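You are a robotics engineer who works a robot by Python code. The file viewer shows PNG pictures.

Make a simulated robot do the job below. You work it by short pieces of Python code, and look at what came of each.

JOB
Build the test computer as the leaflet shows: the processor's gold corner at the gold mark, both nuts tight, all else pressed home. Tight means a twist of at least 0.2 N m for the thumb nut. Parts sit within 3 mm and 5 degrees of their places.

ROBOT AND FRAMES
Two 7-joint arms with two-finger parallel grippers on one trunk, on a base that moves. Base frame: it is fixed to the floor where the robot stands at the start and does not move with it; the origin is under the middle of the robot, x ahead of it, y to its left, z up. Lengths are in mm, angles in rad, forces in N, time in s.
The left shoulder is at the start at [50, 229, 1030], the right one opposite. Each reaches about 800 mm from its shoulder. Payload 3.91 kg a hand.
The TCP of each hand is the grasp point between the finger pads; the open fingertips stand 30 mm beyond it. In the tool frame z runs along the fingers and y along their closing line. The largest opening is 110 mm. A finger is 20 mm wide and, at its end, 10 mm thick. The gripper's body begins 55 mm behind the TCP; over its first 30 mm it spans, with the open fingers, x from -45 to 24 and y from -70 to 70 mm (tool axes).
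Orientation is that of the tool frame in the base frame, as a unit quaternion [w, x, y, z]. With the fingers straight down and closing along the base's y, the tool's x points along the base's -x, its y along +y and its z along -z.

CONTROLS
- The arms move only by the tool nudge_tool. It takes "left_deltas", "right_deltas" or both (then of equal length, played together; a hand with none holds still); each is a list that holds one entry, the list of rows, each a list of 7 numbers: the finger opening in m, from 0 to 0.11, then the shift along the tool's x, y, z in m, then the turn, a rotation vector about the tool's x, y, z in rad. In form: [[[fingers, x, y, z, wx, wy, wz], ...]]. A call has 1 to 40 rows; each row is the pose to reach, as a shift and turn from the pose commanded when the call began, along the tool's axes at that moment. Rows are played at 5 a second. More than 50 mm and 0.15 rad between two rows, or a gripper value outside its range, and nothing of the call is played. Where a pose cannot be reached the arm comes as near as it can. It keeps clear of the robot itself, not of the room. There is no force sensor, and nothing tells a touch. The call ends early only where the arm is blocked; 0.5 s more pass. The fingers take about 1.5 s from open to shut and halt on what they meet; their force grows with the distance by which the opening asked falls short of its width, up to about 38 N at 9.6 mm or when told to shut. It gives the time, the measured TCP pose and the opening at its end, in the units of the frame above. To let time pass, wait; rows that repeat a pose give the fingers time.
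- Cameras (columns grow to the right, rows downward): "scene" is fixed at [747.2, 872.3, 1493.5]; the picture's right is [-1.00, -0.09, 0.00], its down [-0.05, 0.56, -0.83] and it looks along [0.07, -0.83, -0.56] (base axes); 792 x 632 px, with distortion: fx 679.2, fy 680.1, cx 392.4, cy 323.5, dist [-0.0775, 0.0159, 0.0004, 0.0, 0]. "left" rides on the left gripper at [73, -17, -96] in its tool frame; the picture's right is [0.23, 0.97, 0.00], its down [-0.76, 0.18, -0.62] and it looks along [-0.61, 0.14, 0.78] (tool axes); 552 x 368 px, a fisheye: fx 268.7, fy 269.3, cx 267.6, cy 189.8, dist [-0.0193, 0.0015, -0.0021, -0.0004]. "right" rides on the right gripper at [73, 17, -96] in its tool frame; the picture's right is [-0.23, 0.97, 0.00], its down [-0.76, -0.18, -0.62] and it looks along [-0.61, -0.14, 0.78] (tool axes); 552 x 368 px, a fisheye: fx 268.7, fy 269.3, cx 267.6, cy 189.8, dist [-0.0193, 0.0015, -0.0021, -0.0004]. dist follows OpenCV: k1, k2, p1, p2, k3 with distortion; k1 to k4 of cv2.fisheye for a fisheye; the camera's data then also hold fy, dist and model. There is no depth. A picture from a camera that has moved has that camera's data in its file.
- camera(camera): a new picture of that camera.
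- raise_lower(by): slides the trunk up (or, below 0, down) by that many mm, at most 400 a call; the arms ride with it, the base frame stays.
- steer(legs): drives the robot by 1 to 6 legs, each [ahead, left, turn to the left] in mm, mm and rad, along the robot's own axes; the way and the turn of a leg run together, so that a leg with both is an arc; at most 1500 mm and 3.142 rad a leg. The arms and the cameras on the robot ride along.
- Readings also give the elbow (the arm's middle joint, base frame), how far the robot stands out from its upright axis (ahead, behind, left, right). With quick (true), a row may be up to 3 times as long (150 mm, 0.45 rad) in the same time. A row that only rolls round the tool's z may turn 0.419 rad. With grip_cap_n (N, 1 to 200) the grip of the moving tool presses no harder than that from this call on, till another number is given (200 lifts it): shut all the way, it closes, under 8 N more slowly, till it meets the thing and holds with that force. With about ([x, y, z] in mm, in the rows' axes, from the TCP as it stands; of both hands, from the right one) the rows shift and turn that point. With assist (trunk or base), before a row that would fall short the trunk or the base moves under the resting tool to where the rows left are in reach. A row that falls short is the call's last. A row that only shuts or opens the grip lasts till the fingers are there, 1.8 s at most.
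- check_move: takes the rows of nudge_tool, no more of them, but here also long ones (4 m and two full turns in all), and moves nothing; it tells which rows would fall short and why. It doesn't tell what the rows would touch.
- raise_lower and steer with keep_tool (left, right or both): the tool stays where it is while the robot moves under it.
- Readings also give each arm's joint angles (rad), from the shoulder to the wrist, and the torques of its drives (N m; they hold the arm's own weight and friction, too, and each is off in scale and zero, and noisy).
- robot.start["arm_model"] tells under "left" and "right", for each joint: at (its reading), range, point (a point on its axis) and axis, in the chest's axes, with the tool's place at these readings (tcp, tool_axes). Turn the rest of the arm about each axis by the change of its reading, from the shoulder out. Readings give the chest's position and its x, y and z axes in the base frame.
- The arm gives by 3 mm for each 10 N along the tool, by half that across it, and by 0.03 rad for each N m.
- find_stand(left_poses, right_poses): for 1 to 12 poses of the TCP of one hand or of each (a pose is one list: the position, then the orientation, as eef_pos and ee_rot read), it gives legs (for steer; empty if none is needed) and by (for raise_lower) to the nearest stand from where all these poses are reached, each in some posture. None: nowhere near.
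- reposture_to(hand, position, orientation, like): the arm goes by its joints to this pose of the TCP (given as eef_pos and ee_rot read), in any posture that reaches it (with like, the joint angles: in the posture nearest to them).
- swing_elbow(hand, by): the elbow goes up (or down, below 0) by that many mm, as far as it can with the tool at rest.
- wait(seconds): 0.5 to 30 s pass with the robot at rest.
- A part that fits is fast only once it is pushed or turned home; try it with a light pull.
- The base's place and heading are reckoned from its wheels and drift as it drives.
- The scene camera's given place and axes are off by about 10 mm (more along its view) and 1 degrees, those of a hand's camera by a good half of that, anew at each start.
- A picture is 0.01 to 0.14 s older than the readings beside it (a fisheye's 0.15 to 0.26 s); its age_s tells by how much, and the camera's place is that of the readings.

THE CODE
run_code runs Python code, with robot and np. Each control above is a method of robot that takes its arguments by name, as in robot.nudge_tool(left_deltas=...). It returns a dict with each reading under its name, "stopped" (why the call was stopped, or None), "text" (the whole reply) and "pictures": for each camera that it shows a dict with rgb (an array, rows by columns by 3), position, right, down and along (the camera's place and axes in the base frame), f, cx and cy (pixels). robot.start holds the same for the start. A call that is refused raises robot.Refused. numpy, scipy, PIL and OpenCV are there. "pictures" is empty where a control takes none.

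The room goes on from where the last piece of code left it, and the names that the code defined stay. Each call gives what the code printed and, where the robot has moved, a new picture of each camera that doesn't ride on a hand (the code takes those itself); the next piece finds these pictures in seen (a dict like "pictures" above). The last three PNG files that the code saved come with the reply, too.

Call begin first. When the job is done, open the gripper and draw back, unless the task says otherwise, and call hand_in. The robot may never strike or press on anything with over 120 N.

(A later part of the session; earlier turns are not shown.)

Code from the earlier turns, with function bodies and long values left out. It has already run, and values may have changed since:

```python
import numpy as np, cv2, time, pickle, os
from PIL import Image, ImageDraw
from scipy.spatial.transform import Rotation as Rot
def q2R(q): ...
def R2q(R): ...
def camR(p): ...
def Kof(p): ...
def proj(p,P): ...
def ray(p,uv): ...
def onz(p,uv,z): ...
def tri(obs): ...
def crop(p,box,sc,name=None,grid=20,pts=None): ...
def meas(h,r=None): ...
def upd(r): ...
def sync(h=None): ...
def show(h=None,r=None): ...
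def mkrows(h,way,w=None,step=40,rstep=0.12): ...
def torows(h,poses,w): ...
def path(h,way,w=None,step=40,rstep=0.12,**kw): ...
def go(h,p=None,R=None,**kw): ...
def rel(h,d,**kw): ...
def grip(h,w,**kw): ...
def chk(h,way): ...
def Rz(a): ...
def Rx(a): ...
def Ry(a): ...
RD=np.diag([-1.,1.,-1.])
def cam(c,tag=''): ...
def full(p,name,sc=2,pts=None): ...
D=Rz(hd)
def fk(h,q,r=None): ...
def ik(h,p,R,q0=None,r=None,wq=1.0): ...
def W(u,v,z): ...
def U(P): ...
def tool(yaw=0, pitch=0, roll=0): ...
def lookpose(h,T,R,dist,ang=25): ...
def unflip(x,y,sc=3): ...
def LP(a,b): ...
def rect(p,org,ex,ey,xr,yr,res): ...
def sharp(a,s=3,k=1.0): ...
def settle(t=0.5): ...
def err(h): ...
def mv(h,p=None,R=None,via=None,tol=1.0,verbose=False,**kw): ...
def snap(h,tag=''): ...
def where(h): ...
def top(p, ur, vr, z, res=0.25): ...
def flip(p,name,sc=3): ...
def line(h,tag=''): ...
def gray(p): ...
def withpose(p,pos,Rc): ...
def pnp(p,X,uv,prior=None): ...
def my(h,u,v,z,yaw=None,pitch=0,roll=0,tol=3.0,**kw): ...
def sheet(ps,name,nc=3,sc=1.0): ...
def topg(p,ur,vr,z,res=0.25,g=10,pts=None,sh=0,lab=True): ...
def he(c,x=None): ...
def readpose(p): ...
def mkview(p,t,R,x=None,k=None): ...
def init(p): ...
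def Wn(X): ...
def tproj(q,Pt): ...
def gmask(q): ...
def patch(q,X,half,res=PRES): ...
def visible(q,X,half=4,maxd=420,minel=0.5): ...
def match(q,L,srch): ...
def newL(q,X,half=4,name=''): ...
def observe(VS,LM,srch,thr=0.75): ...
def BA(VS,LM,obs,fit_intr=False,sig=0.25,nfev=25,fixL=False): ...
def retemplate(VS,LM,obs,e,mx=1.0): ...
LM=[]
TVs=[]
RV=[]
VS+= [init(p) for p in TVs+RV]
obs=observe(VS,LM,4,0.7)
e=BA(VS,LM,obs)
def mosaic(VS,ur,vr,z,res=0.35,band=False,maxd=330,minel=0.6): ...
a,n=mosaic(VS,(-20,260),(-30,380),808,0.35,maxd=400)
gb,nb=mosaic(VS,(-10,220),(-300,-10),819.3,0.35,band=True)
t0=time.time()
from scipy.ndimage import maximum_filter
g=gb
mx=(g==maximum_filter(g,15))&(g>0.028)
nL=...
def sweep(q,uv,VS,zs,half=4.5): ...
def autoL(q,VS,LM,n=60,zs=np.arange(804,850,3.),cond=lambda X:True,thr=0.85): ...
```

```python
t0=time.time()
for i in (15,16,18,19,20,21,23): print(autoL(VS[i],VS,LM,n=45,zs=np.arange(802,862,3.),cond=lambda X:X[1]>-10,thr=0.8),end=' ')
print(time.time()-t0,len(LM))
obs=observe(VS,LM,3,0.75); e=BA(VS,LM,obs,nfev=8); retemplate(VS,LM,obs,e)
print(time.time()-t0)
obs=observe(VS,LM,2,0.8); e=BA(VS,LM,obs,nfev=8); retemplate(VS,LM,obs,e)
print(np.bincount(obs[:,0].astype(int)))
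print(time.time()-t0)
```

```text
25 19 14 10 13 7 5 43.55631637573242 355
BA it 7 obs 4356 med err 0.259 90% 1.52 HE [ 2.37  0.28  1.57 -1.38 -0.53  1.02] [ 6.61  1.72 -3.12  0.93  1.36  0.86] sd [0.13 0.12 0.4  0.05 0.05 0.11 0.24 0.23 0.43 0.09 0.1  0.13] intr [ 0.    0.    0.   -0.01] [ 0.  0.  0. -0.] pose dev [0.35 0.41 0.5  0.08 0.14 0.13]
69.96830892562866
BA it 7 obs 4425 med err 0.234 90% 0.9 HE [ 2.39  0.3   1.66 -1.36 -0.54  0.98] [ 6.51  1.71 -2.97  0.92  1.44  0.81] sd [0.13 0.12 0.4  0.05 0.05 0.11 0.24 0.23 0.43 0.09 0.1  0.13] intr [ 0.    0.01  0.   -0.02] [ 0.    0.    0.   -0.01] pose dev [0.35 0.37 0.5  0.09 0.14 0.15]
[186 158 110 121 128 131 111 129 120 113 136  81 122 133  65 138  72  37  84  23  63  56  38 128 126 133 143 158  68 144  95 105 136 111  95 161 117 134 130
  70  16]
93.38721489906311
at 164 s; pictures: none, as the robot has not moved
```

```python
t0=time.time()
for nm in ('speck','auto',''):
    es=np.array([L['e'] for L in LM if L['name']==nm]); print(nm,len(es),np.percentile(es,[10,25,50,75,90]))
sp=np.array([L['X'] for L in LM if L['name']=='speck' and L['e']<0.3]); A=np.c_[sp[:,:2],np.ones(len(sp))]; c=np.linalg.lstsq(A,sp[:,2],rcond=None)[0]; print('plane',c*[1000,1000,1],(A@c-sp[:,2]).std(),sp[:,2].mean())
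for L in LM:
    if L['e']>0.27 or L['n']<4: L['on']=False
print(sum(L['on'] for L in LM))
keep=np.array([LM[int(j)]['on'] for j in obs[:,1]]); obs=obs[keep]
e=BA(VS,LM,obs,nfev=8,sig=0.15); e=BA(VS,LM,obs,fit_intr=True,nfev=8,sig=0.15)
im=Image.new('RGB',(1104,1472),(255,255,255)); d=ImageDraw.Draw(im)
res=np.array([proj(VS[int(o[0])],Wn(LM[int(o[1])]['X']))[0]-o[2:4] for o in obs]); cr=np.array([VS[int(o[0])]['cam']=='right' for o in obs])
for k in (0,1):
  for x in range(0,552,40):
    for y in range(0,280,40):
        s=(cr==k)&(obs[:,2]>=x)&(obs[:,2]<x+40)&(obs[:,3]>=y)&(obs[:,3]<y+40)
        if s.sum()>4: m=np.median(res[s],0); d.line([2*x+40,2*y+40+736*k,2*x+40+m[0]*200,2*y+40+m[1]*200+736*k],fill=(255,0,0),width=2); d.ellipse([2*x+38,2*y+38+736*k,2*x+42,2*y+42+736*k],fill=(0,0,0))
im.resize((552,736)).save('a.png')
XX=np.array([L['X'] for L in LM if L['on']])
topg(np.zeros((900,1800,3),np.uint8),(-30,420),(-400,500),0,0.5,50,pts=XX).save('b.png')
print(time.time()-t0)
```

```text
speck 50 [0.13 0.15 0.2  0.26 9.  ]
auto 296 [0.12 0.18 0.28 0.48 0.71]
 9 [0.1  0.11 0.13 0.18 0.23]
plane [  4.52   2.41 819.86] 0.8641881153895413 819.944228812632
162
BA it 7 obs 2579 med err 0.153 90% 0.41 HE [ 2.4   0.23  1.72 -1.42 -0.54  1.02] [ 6.48  1.8  -2.85  0.96  1.47  0.88] sd [0.12 0.12 0.4  0.04 0.05 0.1  0.24 0.22 0.43 0.08 0.09 0.12] intr [ 0.01  0.01  0.   -0.03] [ 0.    0.    0.   -0.01] pose dev [0.36 0.36 0.49 0.12 0.16 0.16]
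BA it 4 obs 2579 med err 0.151 90% 0.4 HE [ 2.9   0.12  1.3  -1.91 -0.46  0.68] [ 6.97  1.89 -3.41  0.69  1.27  0.66] sd [0.14 0.12 0.41 0.09 0.08 0.12 0.26 0.23 0.46 0.18 0.15 0.16] intr [ 0.84  0.79 -0.05 -0.35] [ 0.84  0.46  0.17 -0.28] pose dev [0.37 0.35 0.48 0.12 0.16 0.16]
6.339378118515015
at 164 s; pictures: a.png, b.png
```

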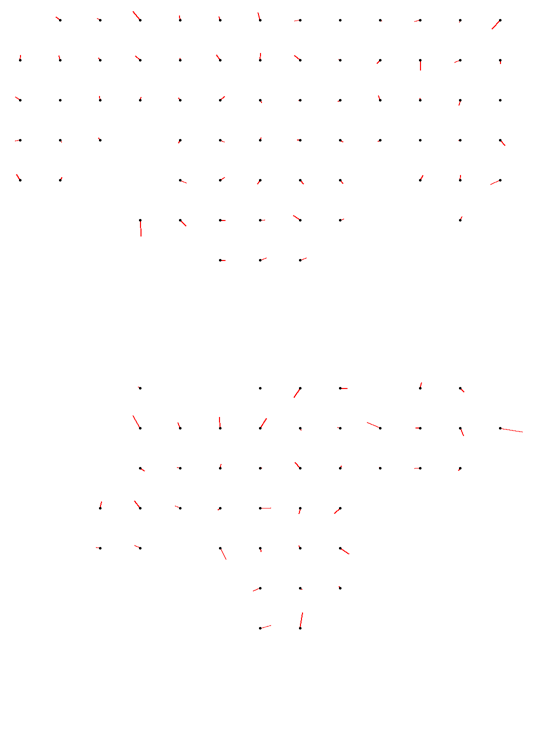

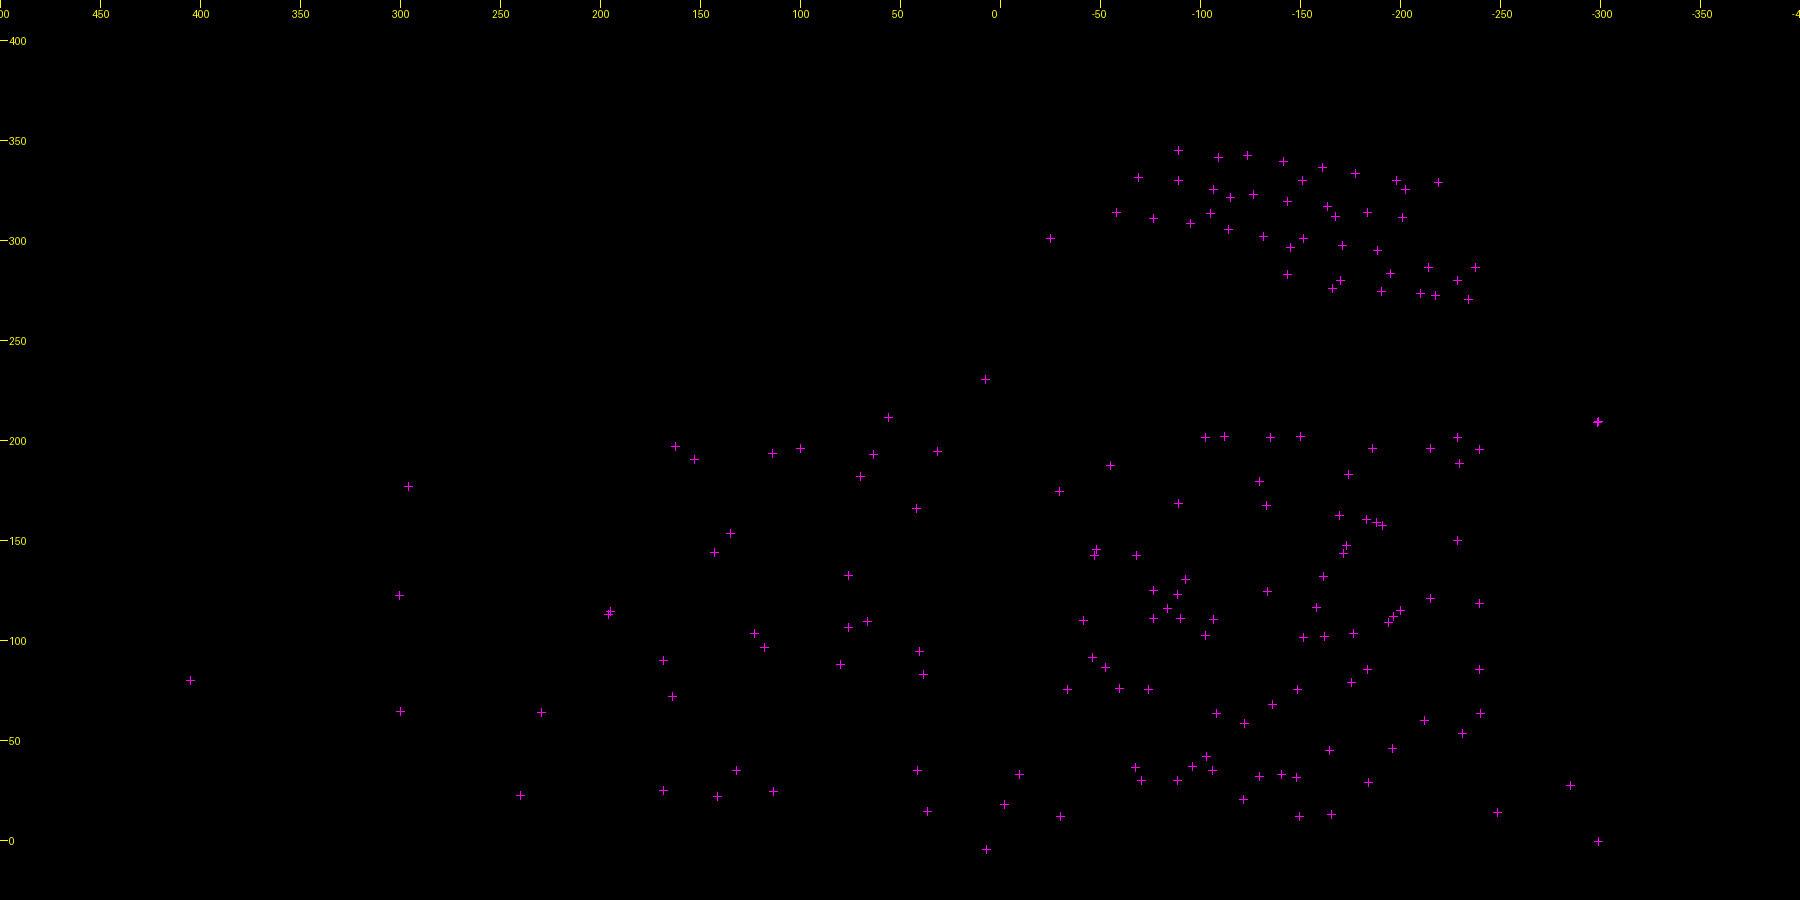

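```python
lib7=r'''
def loc(p,srch=3,verbose=True,thr=0.75,sel=None,maxd=420,minel=0.45):
    q=init(p); t0,R0=q['t'],q['Rt']; n=0; e=np.array([9.])
    for sr in (srch,1.4):
        X=[];uv=[]
        for L in LM:
            if L['on'] and (sel is None or sel(L)) and visible(q,L['X'],L['half'],maxd,minel):
                m=match(q,L,sr)
                if m and m[1]>thr: X.append(L['X']); uv.append(m[0])
        n=len(X)
        if n<4: break
        X=Wn(np.array(X)); uv=np.array(uv); x=np.zeros(6); pw=np.array([1/.7]*3+[1/.2]*3)
        mk=lambda x: mkview(q['raw'],t0+x[:3],Rot.from_rotvec(x[3:]/200).as_matrix()@R0)
        for it in range(12):
            r=proj(mk(x),X)-uv; J=np.array([((proj(mk(x+0.01*np.eye(6)[k]),X)-uv-r)/0.01).ravel() for k in range(6)]).T
            e=np.linalg.norm(r,axis=1); s2=max(0.25,np.median(e)); w=np.repeat(1/(1+(e/(1.5*s2))**2)/s2**2,2)
            H=J.T@(J*w[:,None])+np.diag(pw**2); x=x-np.linalg.solve(H,J.T@(w*r.ravel())+pw**2*x)
        q=mk(x); q['sd']=np.sqrt(np.diag(np.linalg.inv(H)))
    q['n']=n; q['e']=float(np.median(e))
    if verbose: print('loc',q['cam'],q['id'],'n',n,'e %.2f'%q['e'],'uvz',U(q['t']),'ypr',ypr(q['Rt']),'vs read',(q['t']-t0)@D)
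    return q
def ypr(R):
    a=Rot.from_matrix(D.T@R@RD.T).as_euler('ZYX',degrees=True); return np.array([a[0],-a[1],a[2]])
def look(h,**kw): return loc(snap(h),**kw)
def draw(q,box,sc,lines=(),pts=None,name=None,sh=0.0,flipit=False,gam=1.0):
    rgb=q['rgb']
    if gam!=1: rgb=(255*(rgb/255.)**gam).astype(np.uint8)
    im=crop(rgb,box,sc,None,grid=0)
    if sh: im=Image.fromarray(sharp(np.array(im),1.5*sc,sh))
    d=ImageDraw.Draw(im)
    for ln in lines:
        col=(255,0,255)
        if isinstance(ln,tuple): ln,col=ln
        ln=np.array(ln,float); P=np.concatenate([np.linspace(a,b,8) for a,b in zip(ln[:-1],ln[1:])])
        uv=(proj(q,P)-box[:2]+.5)*sc; d.line([tuple(k) for k in uv],fill=col)
    if pts is not None:
        for X,Y in (proj(q,pts)-box[:2]+.5)*sc: d.line([X-4,Y,X+4,Y],fill=(255,0,255)); d.line([X,Y-4,X,Y+4],fill=(255,0,255))
    if flipit: im=im.rotate(180)
    if name: im.save(name)
    return im
def around(q,Pw,hw,hh=None):
    u,v=proj(q,Pw)[0]; hh=hh or hw; return (int(u-hw),int(v-hh),int(u+hw),int(v+hh))
def tile(ims,name,nc=3):
    ims=[Image.fromarray(i) if isinstance(i,np.ndarray) else i for i in ims]
    w=max(i.size[0] for i in ims)+2; h=max(i.size[1] for i in ims)+2; nr=(len(ims)+nc-1)//nc
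    S=Image.new('RGB',(w*nc,h*nr))
    for k,i in enumerate(ims): S.paste(i,(w*(k%nc),h*(k//nc)))
    S.save(name)
def T2W(q,P): return np.atleast_2d(np.array(P,float))@q['Rt'].T+q['t']
def fing(q,w=None):
    w=(q['w'] if w is None else w)/2; out=[]
    for s in (-1,1):
        out.append(T2W(q,[[10,s*w,-10],[10,s*w,30],[-10,s*w,30],[-10,s*w,-10]])); out.append(T2W(q,[[10,s*w,30],[10,s*(w+10),30]]))
    return out
'''
open('lib7.py','w').write(lib7); exec(lib7)
my('right',60,-380,1020,-280,20)
my('left',120,110,1000,0)
ims=[]
for w in (110,40,10):
    grip('left',w); settle(1); q=look('left'); print(q['w'])
    ims.append(draw(q,(120,110,420,260),5,fing(q),gam=0.7))
tile(ims,'a.png',1); grip('left',70)
```

```text
loc left 63 n 58 e 0.23 uvz [ 119.1   109.84 1000.  ] ypr [-0.03  0.14  0.21] vs read [-0.06  0.59 -0.48]
110.1
loc left 64 n 61 e 0.24 uvz [119.1  109.75 999.96] ypr [-0.04  0.16  0.22] vs read [-0.06  0.5  -0.52]
40.6
loc left 65 n 58 e 0.19 uvz [119.11 109.77 999.95] ypr [-0.03  0.16  0.22] vs read [-0.03  0.46 -0.58]
10.7
at 176 s; pictures: scene
```

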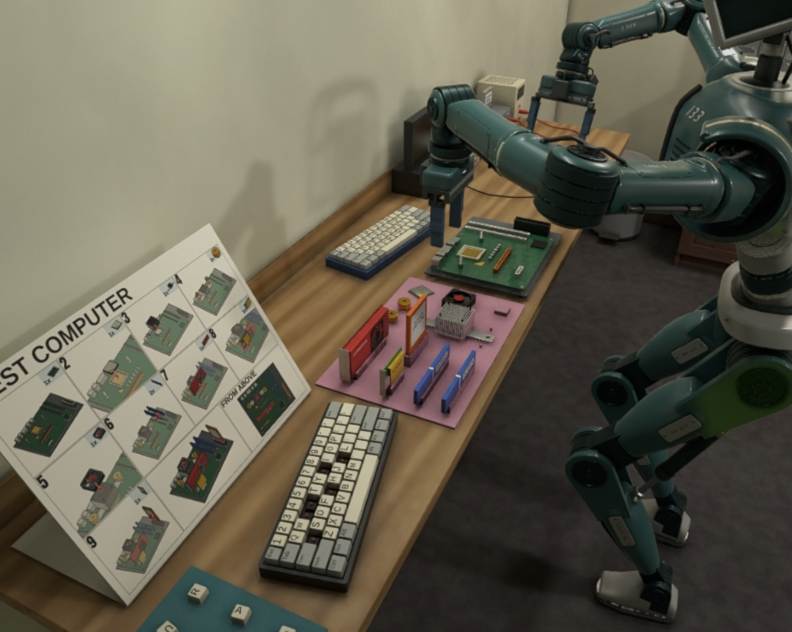

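View /workdir/runs/start0/a.png

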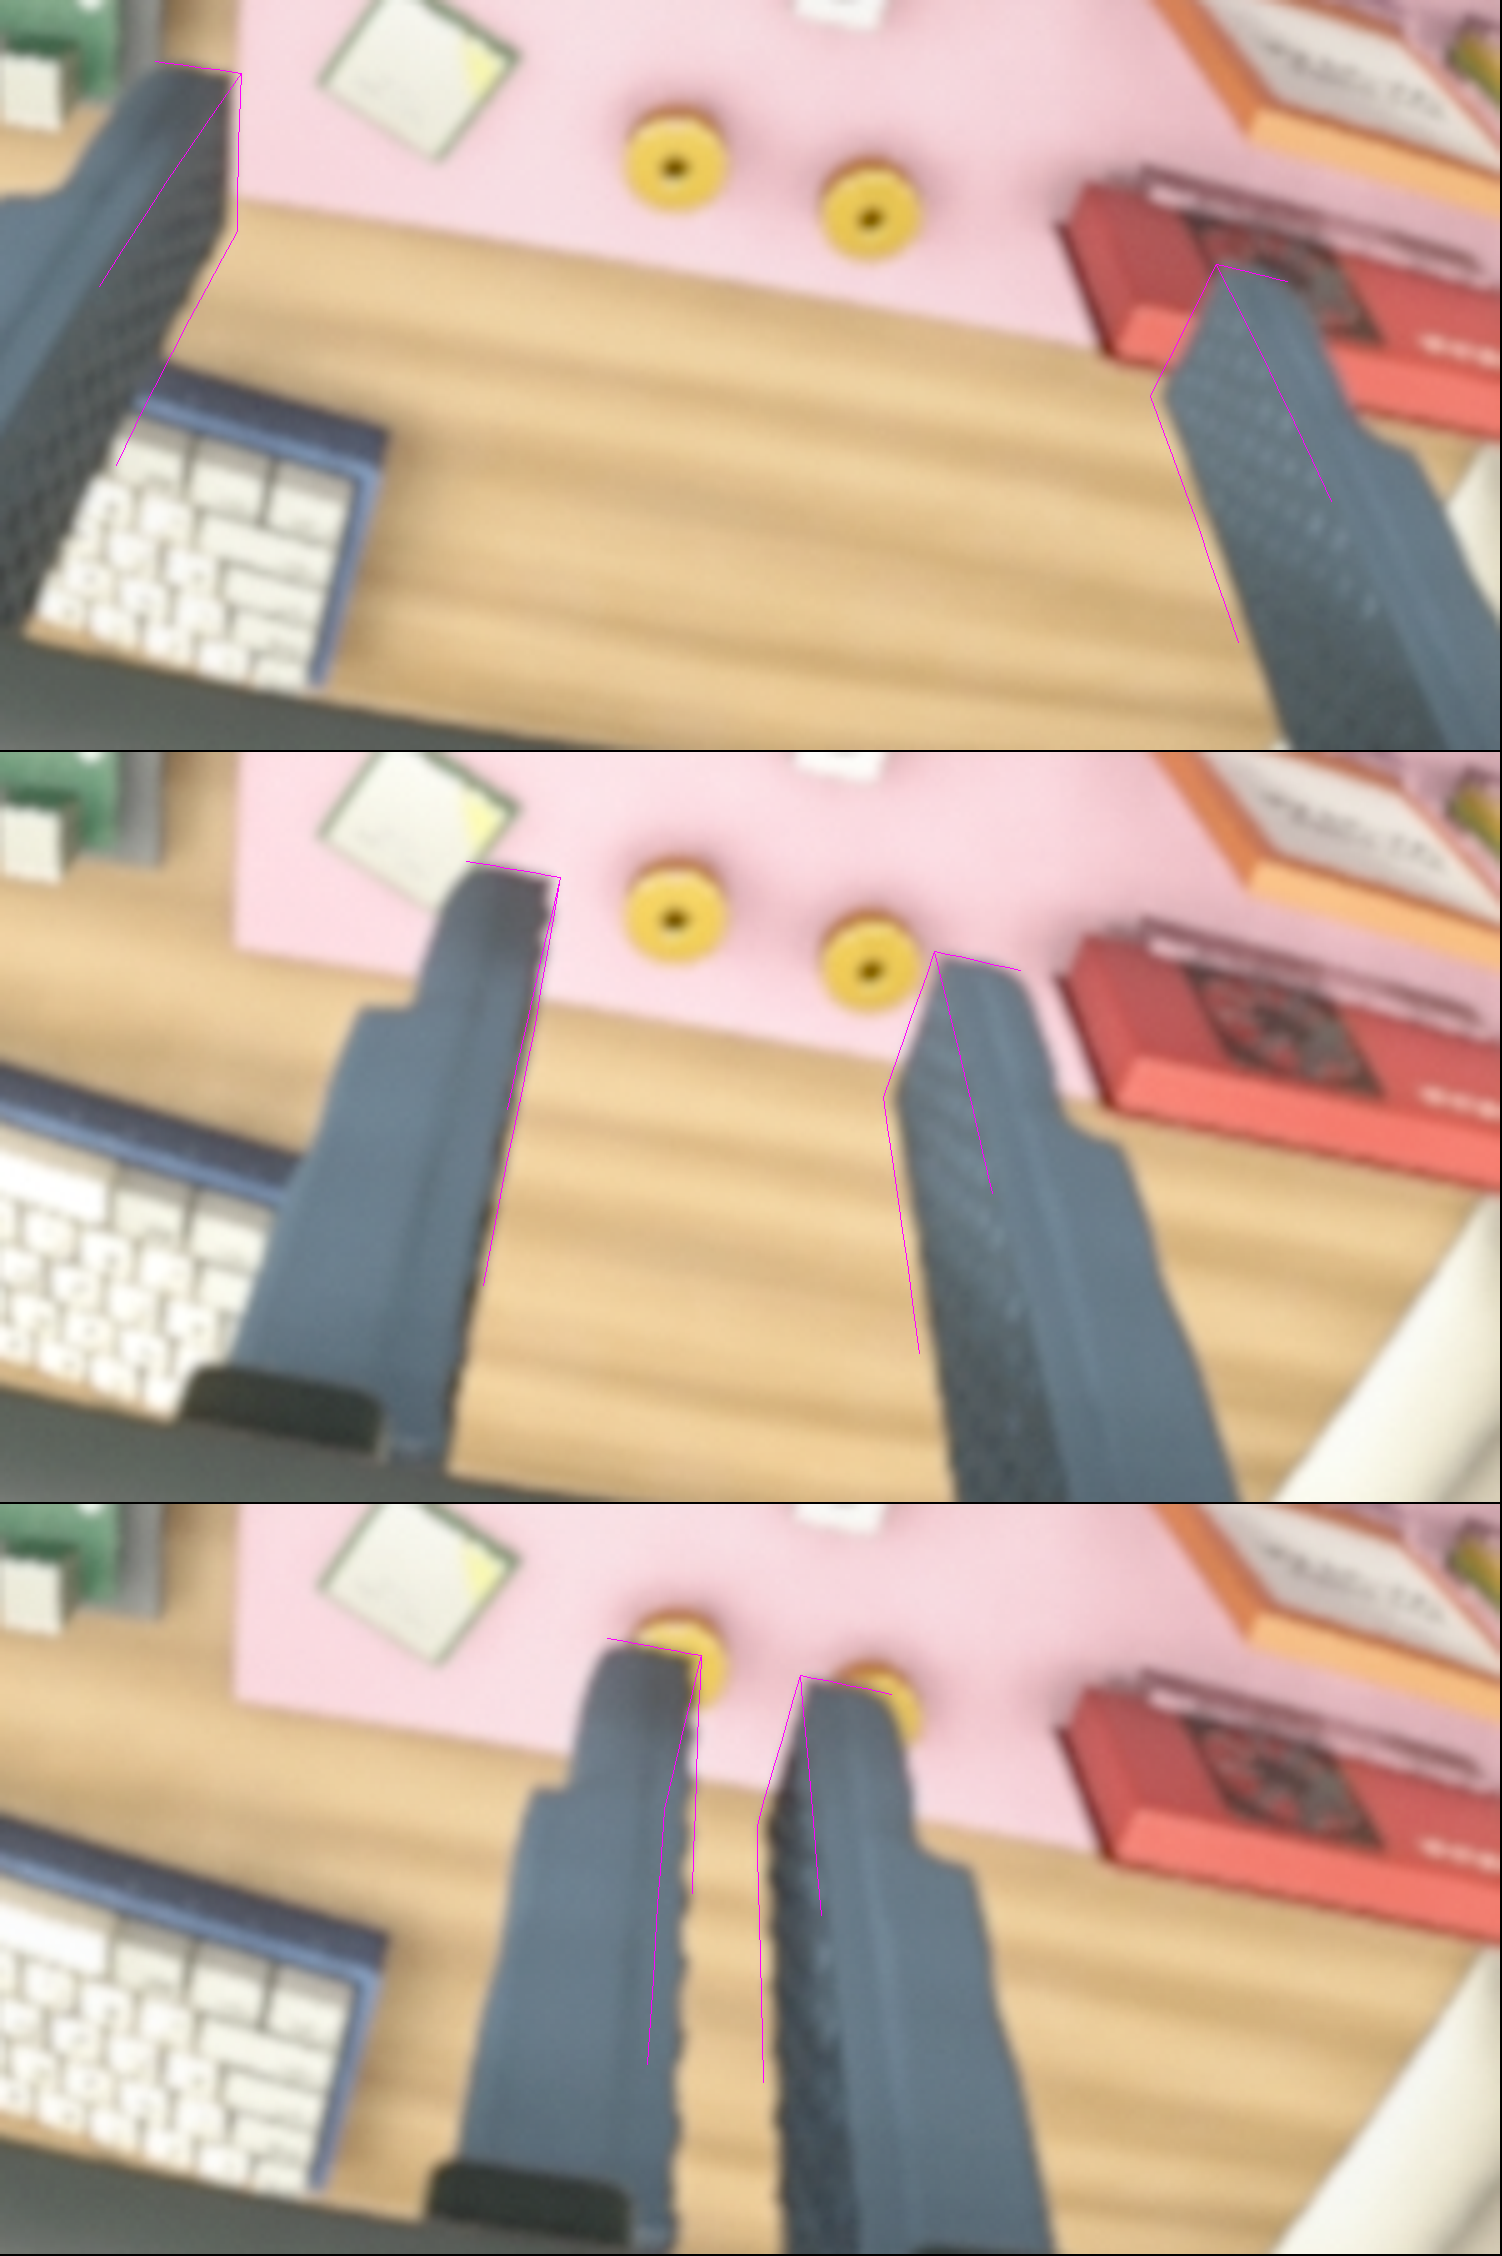

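```python
grip('left',110); CV=[]
my('left',170,40,1000,0)
for u,v,z,yaw,pi in [(195,45,890,-25,0),(190,40,890,65,0),(170,40,895,155,0),(130,40,900,155,0),(110,30,900,90,0),(120,50,900,0,0),(40,60,900,0,20),(60,20,885,80,30),(170,15,875,80,35)]:
    my('left',u,v,z,yaw,pi); CV.append(look('left'))
sheet(CV,'a.png')
```

```text
loc left 66 n 38 e 0.22 uvz [195.94  45.43 889.94] ypr [-24.81   0.25   0.07] vs read [0.28 0.32 0.18]
loc left 67 n 22 e 0.30 uvz [190.1   39.33 889.48] ypr [65.06  0.08  0.14] vs read [-0.66  0.13  0.17]
loc left 68 n 44 e 0.27 uvz [168.54  39.27 894.12] ypr [155.06  -0.06  -0.02] vs read [-0.74 -0.54 -0.34]
loc left 69 n 59 e 0.25 uvz [129.    37.93 900.28] ypr [155.05  -0.13   0.02] vs read [-0.73 -0.45 -0.86]
loc left 70 n 26 e 0.25 uvz [109.83  27.87 900.48] ypr [90.01 -0.03  0.09] vs read [-0.06  0.23 -0.52]
loc left 71 n 40 e 0.25 uvz [120.74  50.47 900.35] ypr [ 0.11 -0.04  0.09] vs read [ 0.34  0.04 -0.76]
loc left 72 n 33 e 0.28 uvz [ 39.18  62.01 902.26] ypr [ 0.09 19.93 -0.05] vs read [-0.06  0.11  0.48]
loc left 73 n 14 e 0.31 uvz [ 60.68  21.04 885.15] ypr [80.02 30.12 -0.07] vs read [ 0.98  0.38 -0.16]
loc left 74 n 13 e 0.47 uvz [171.9   15.81 874.83] ypr [79.8  34.93  0.03] vs read [ 0.19  0.21 -0.51]
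at 204 s; pictures: scene, a.png
```

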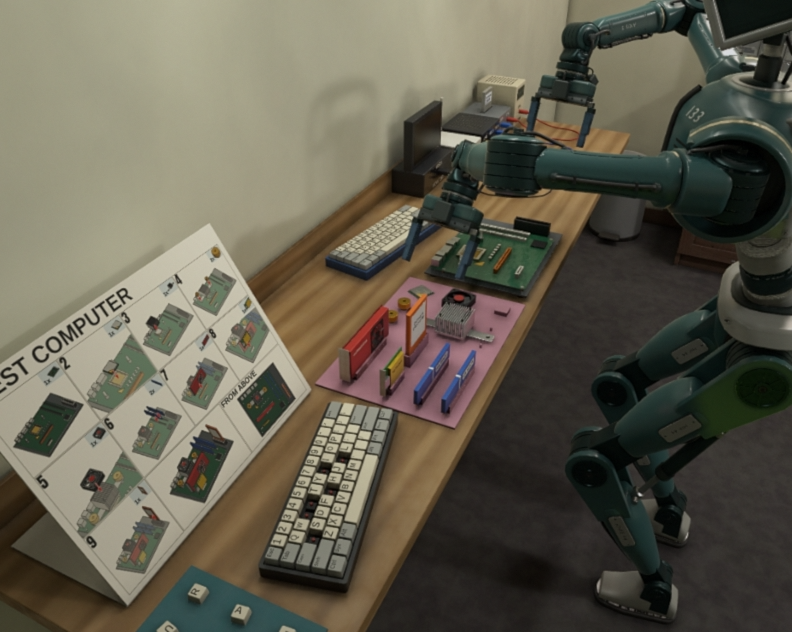

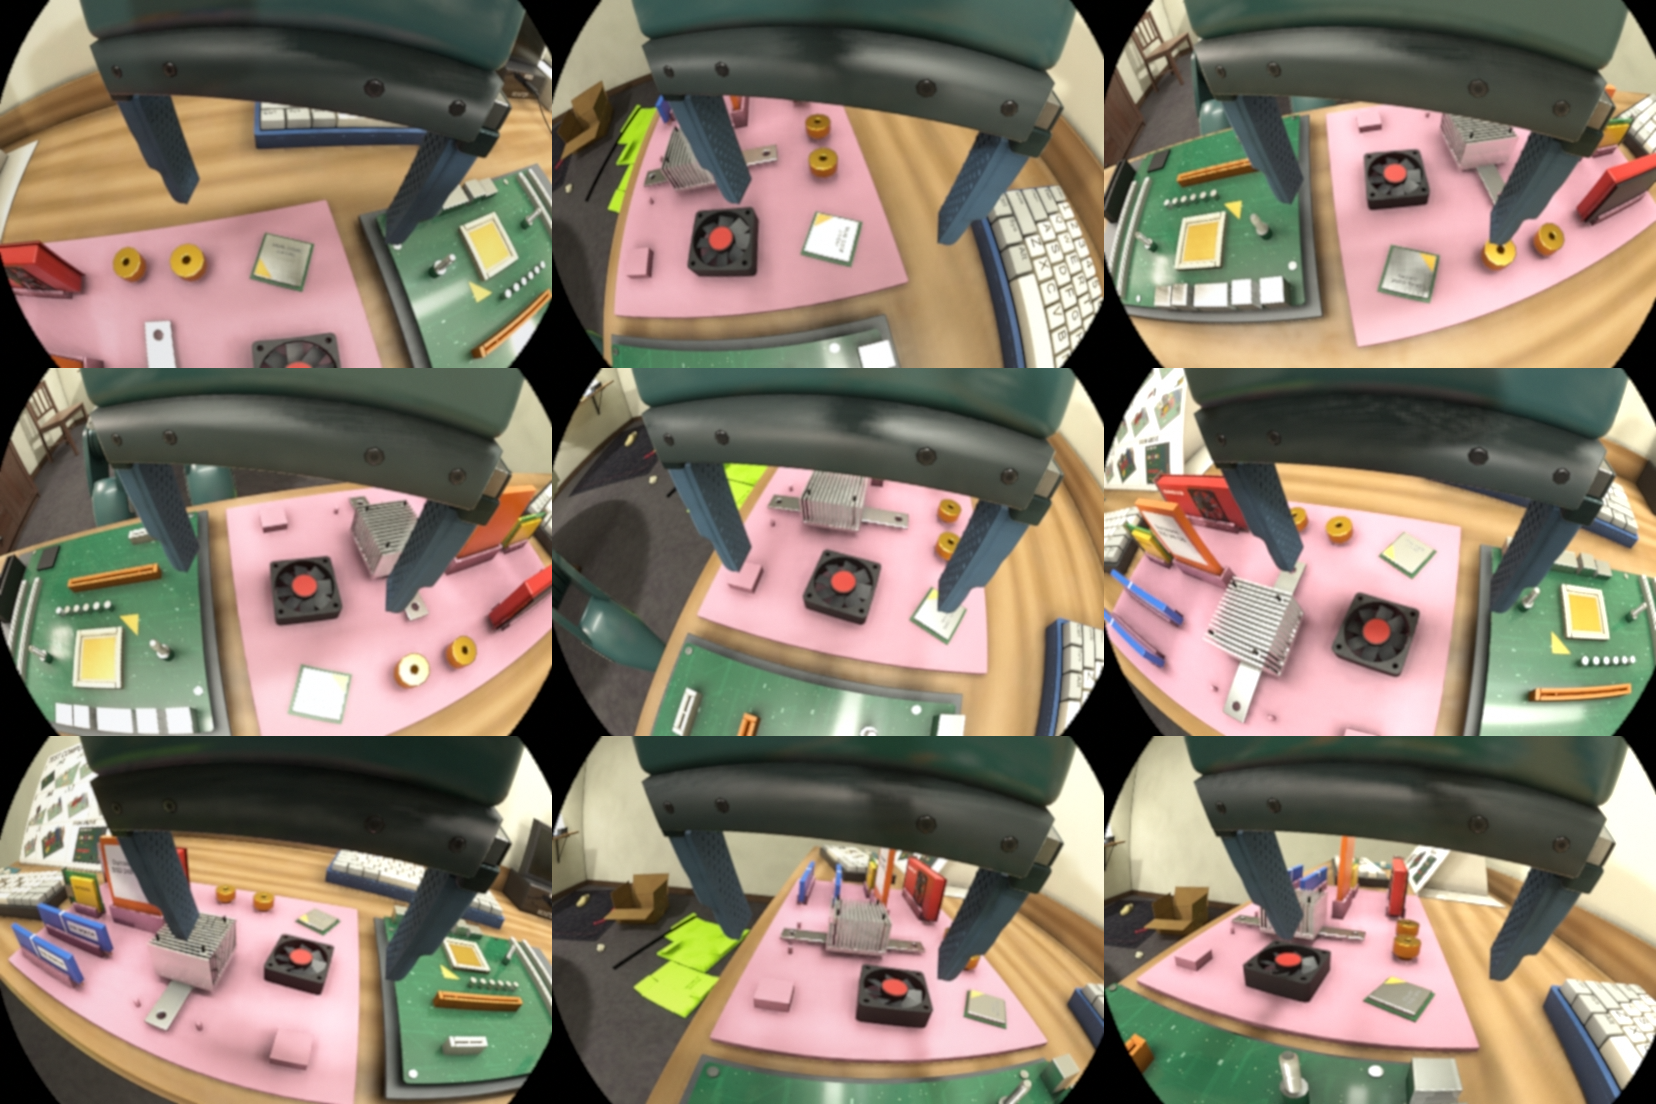

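```python
my('left',170,20,920,65,0)
tile([draw(q,around(q,W(187,49,809),45),6,flipit=True,sh=0.6) for q in [CV[i] for i in (0,1,2,3,7,8)]],'a.png')
tile([draw(q,around(q,W(83,142,825),80,55),5,flipit=True,sh=0.6) for q in [CV[i] for i in (4,5,6,7,8,3)]],'b.png',2)
tile([draw(q,around(q,W(196,135,815),45),6,flipit=True,sh=0.6) for q in [CV[i] for i in (0,1,8)]]+[draw(q,around(q,W(108,58,815),54),5,flipit=True,sh=0.6,gam=0.6) for q in [CV[i] for i in (5,6,8)]],'c.png')
```

```text
at 207 s; pictures: scene, a.png, b.png, c.png
```

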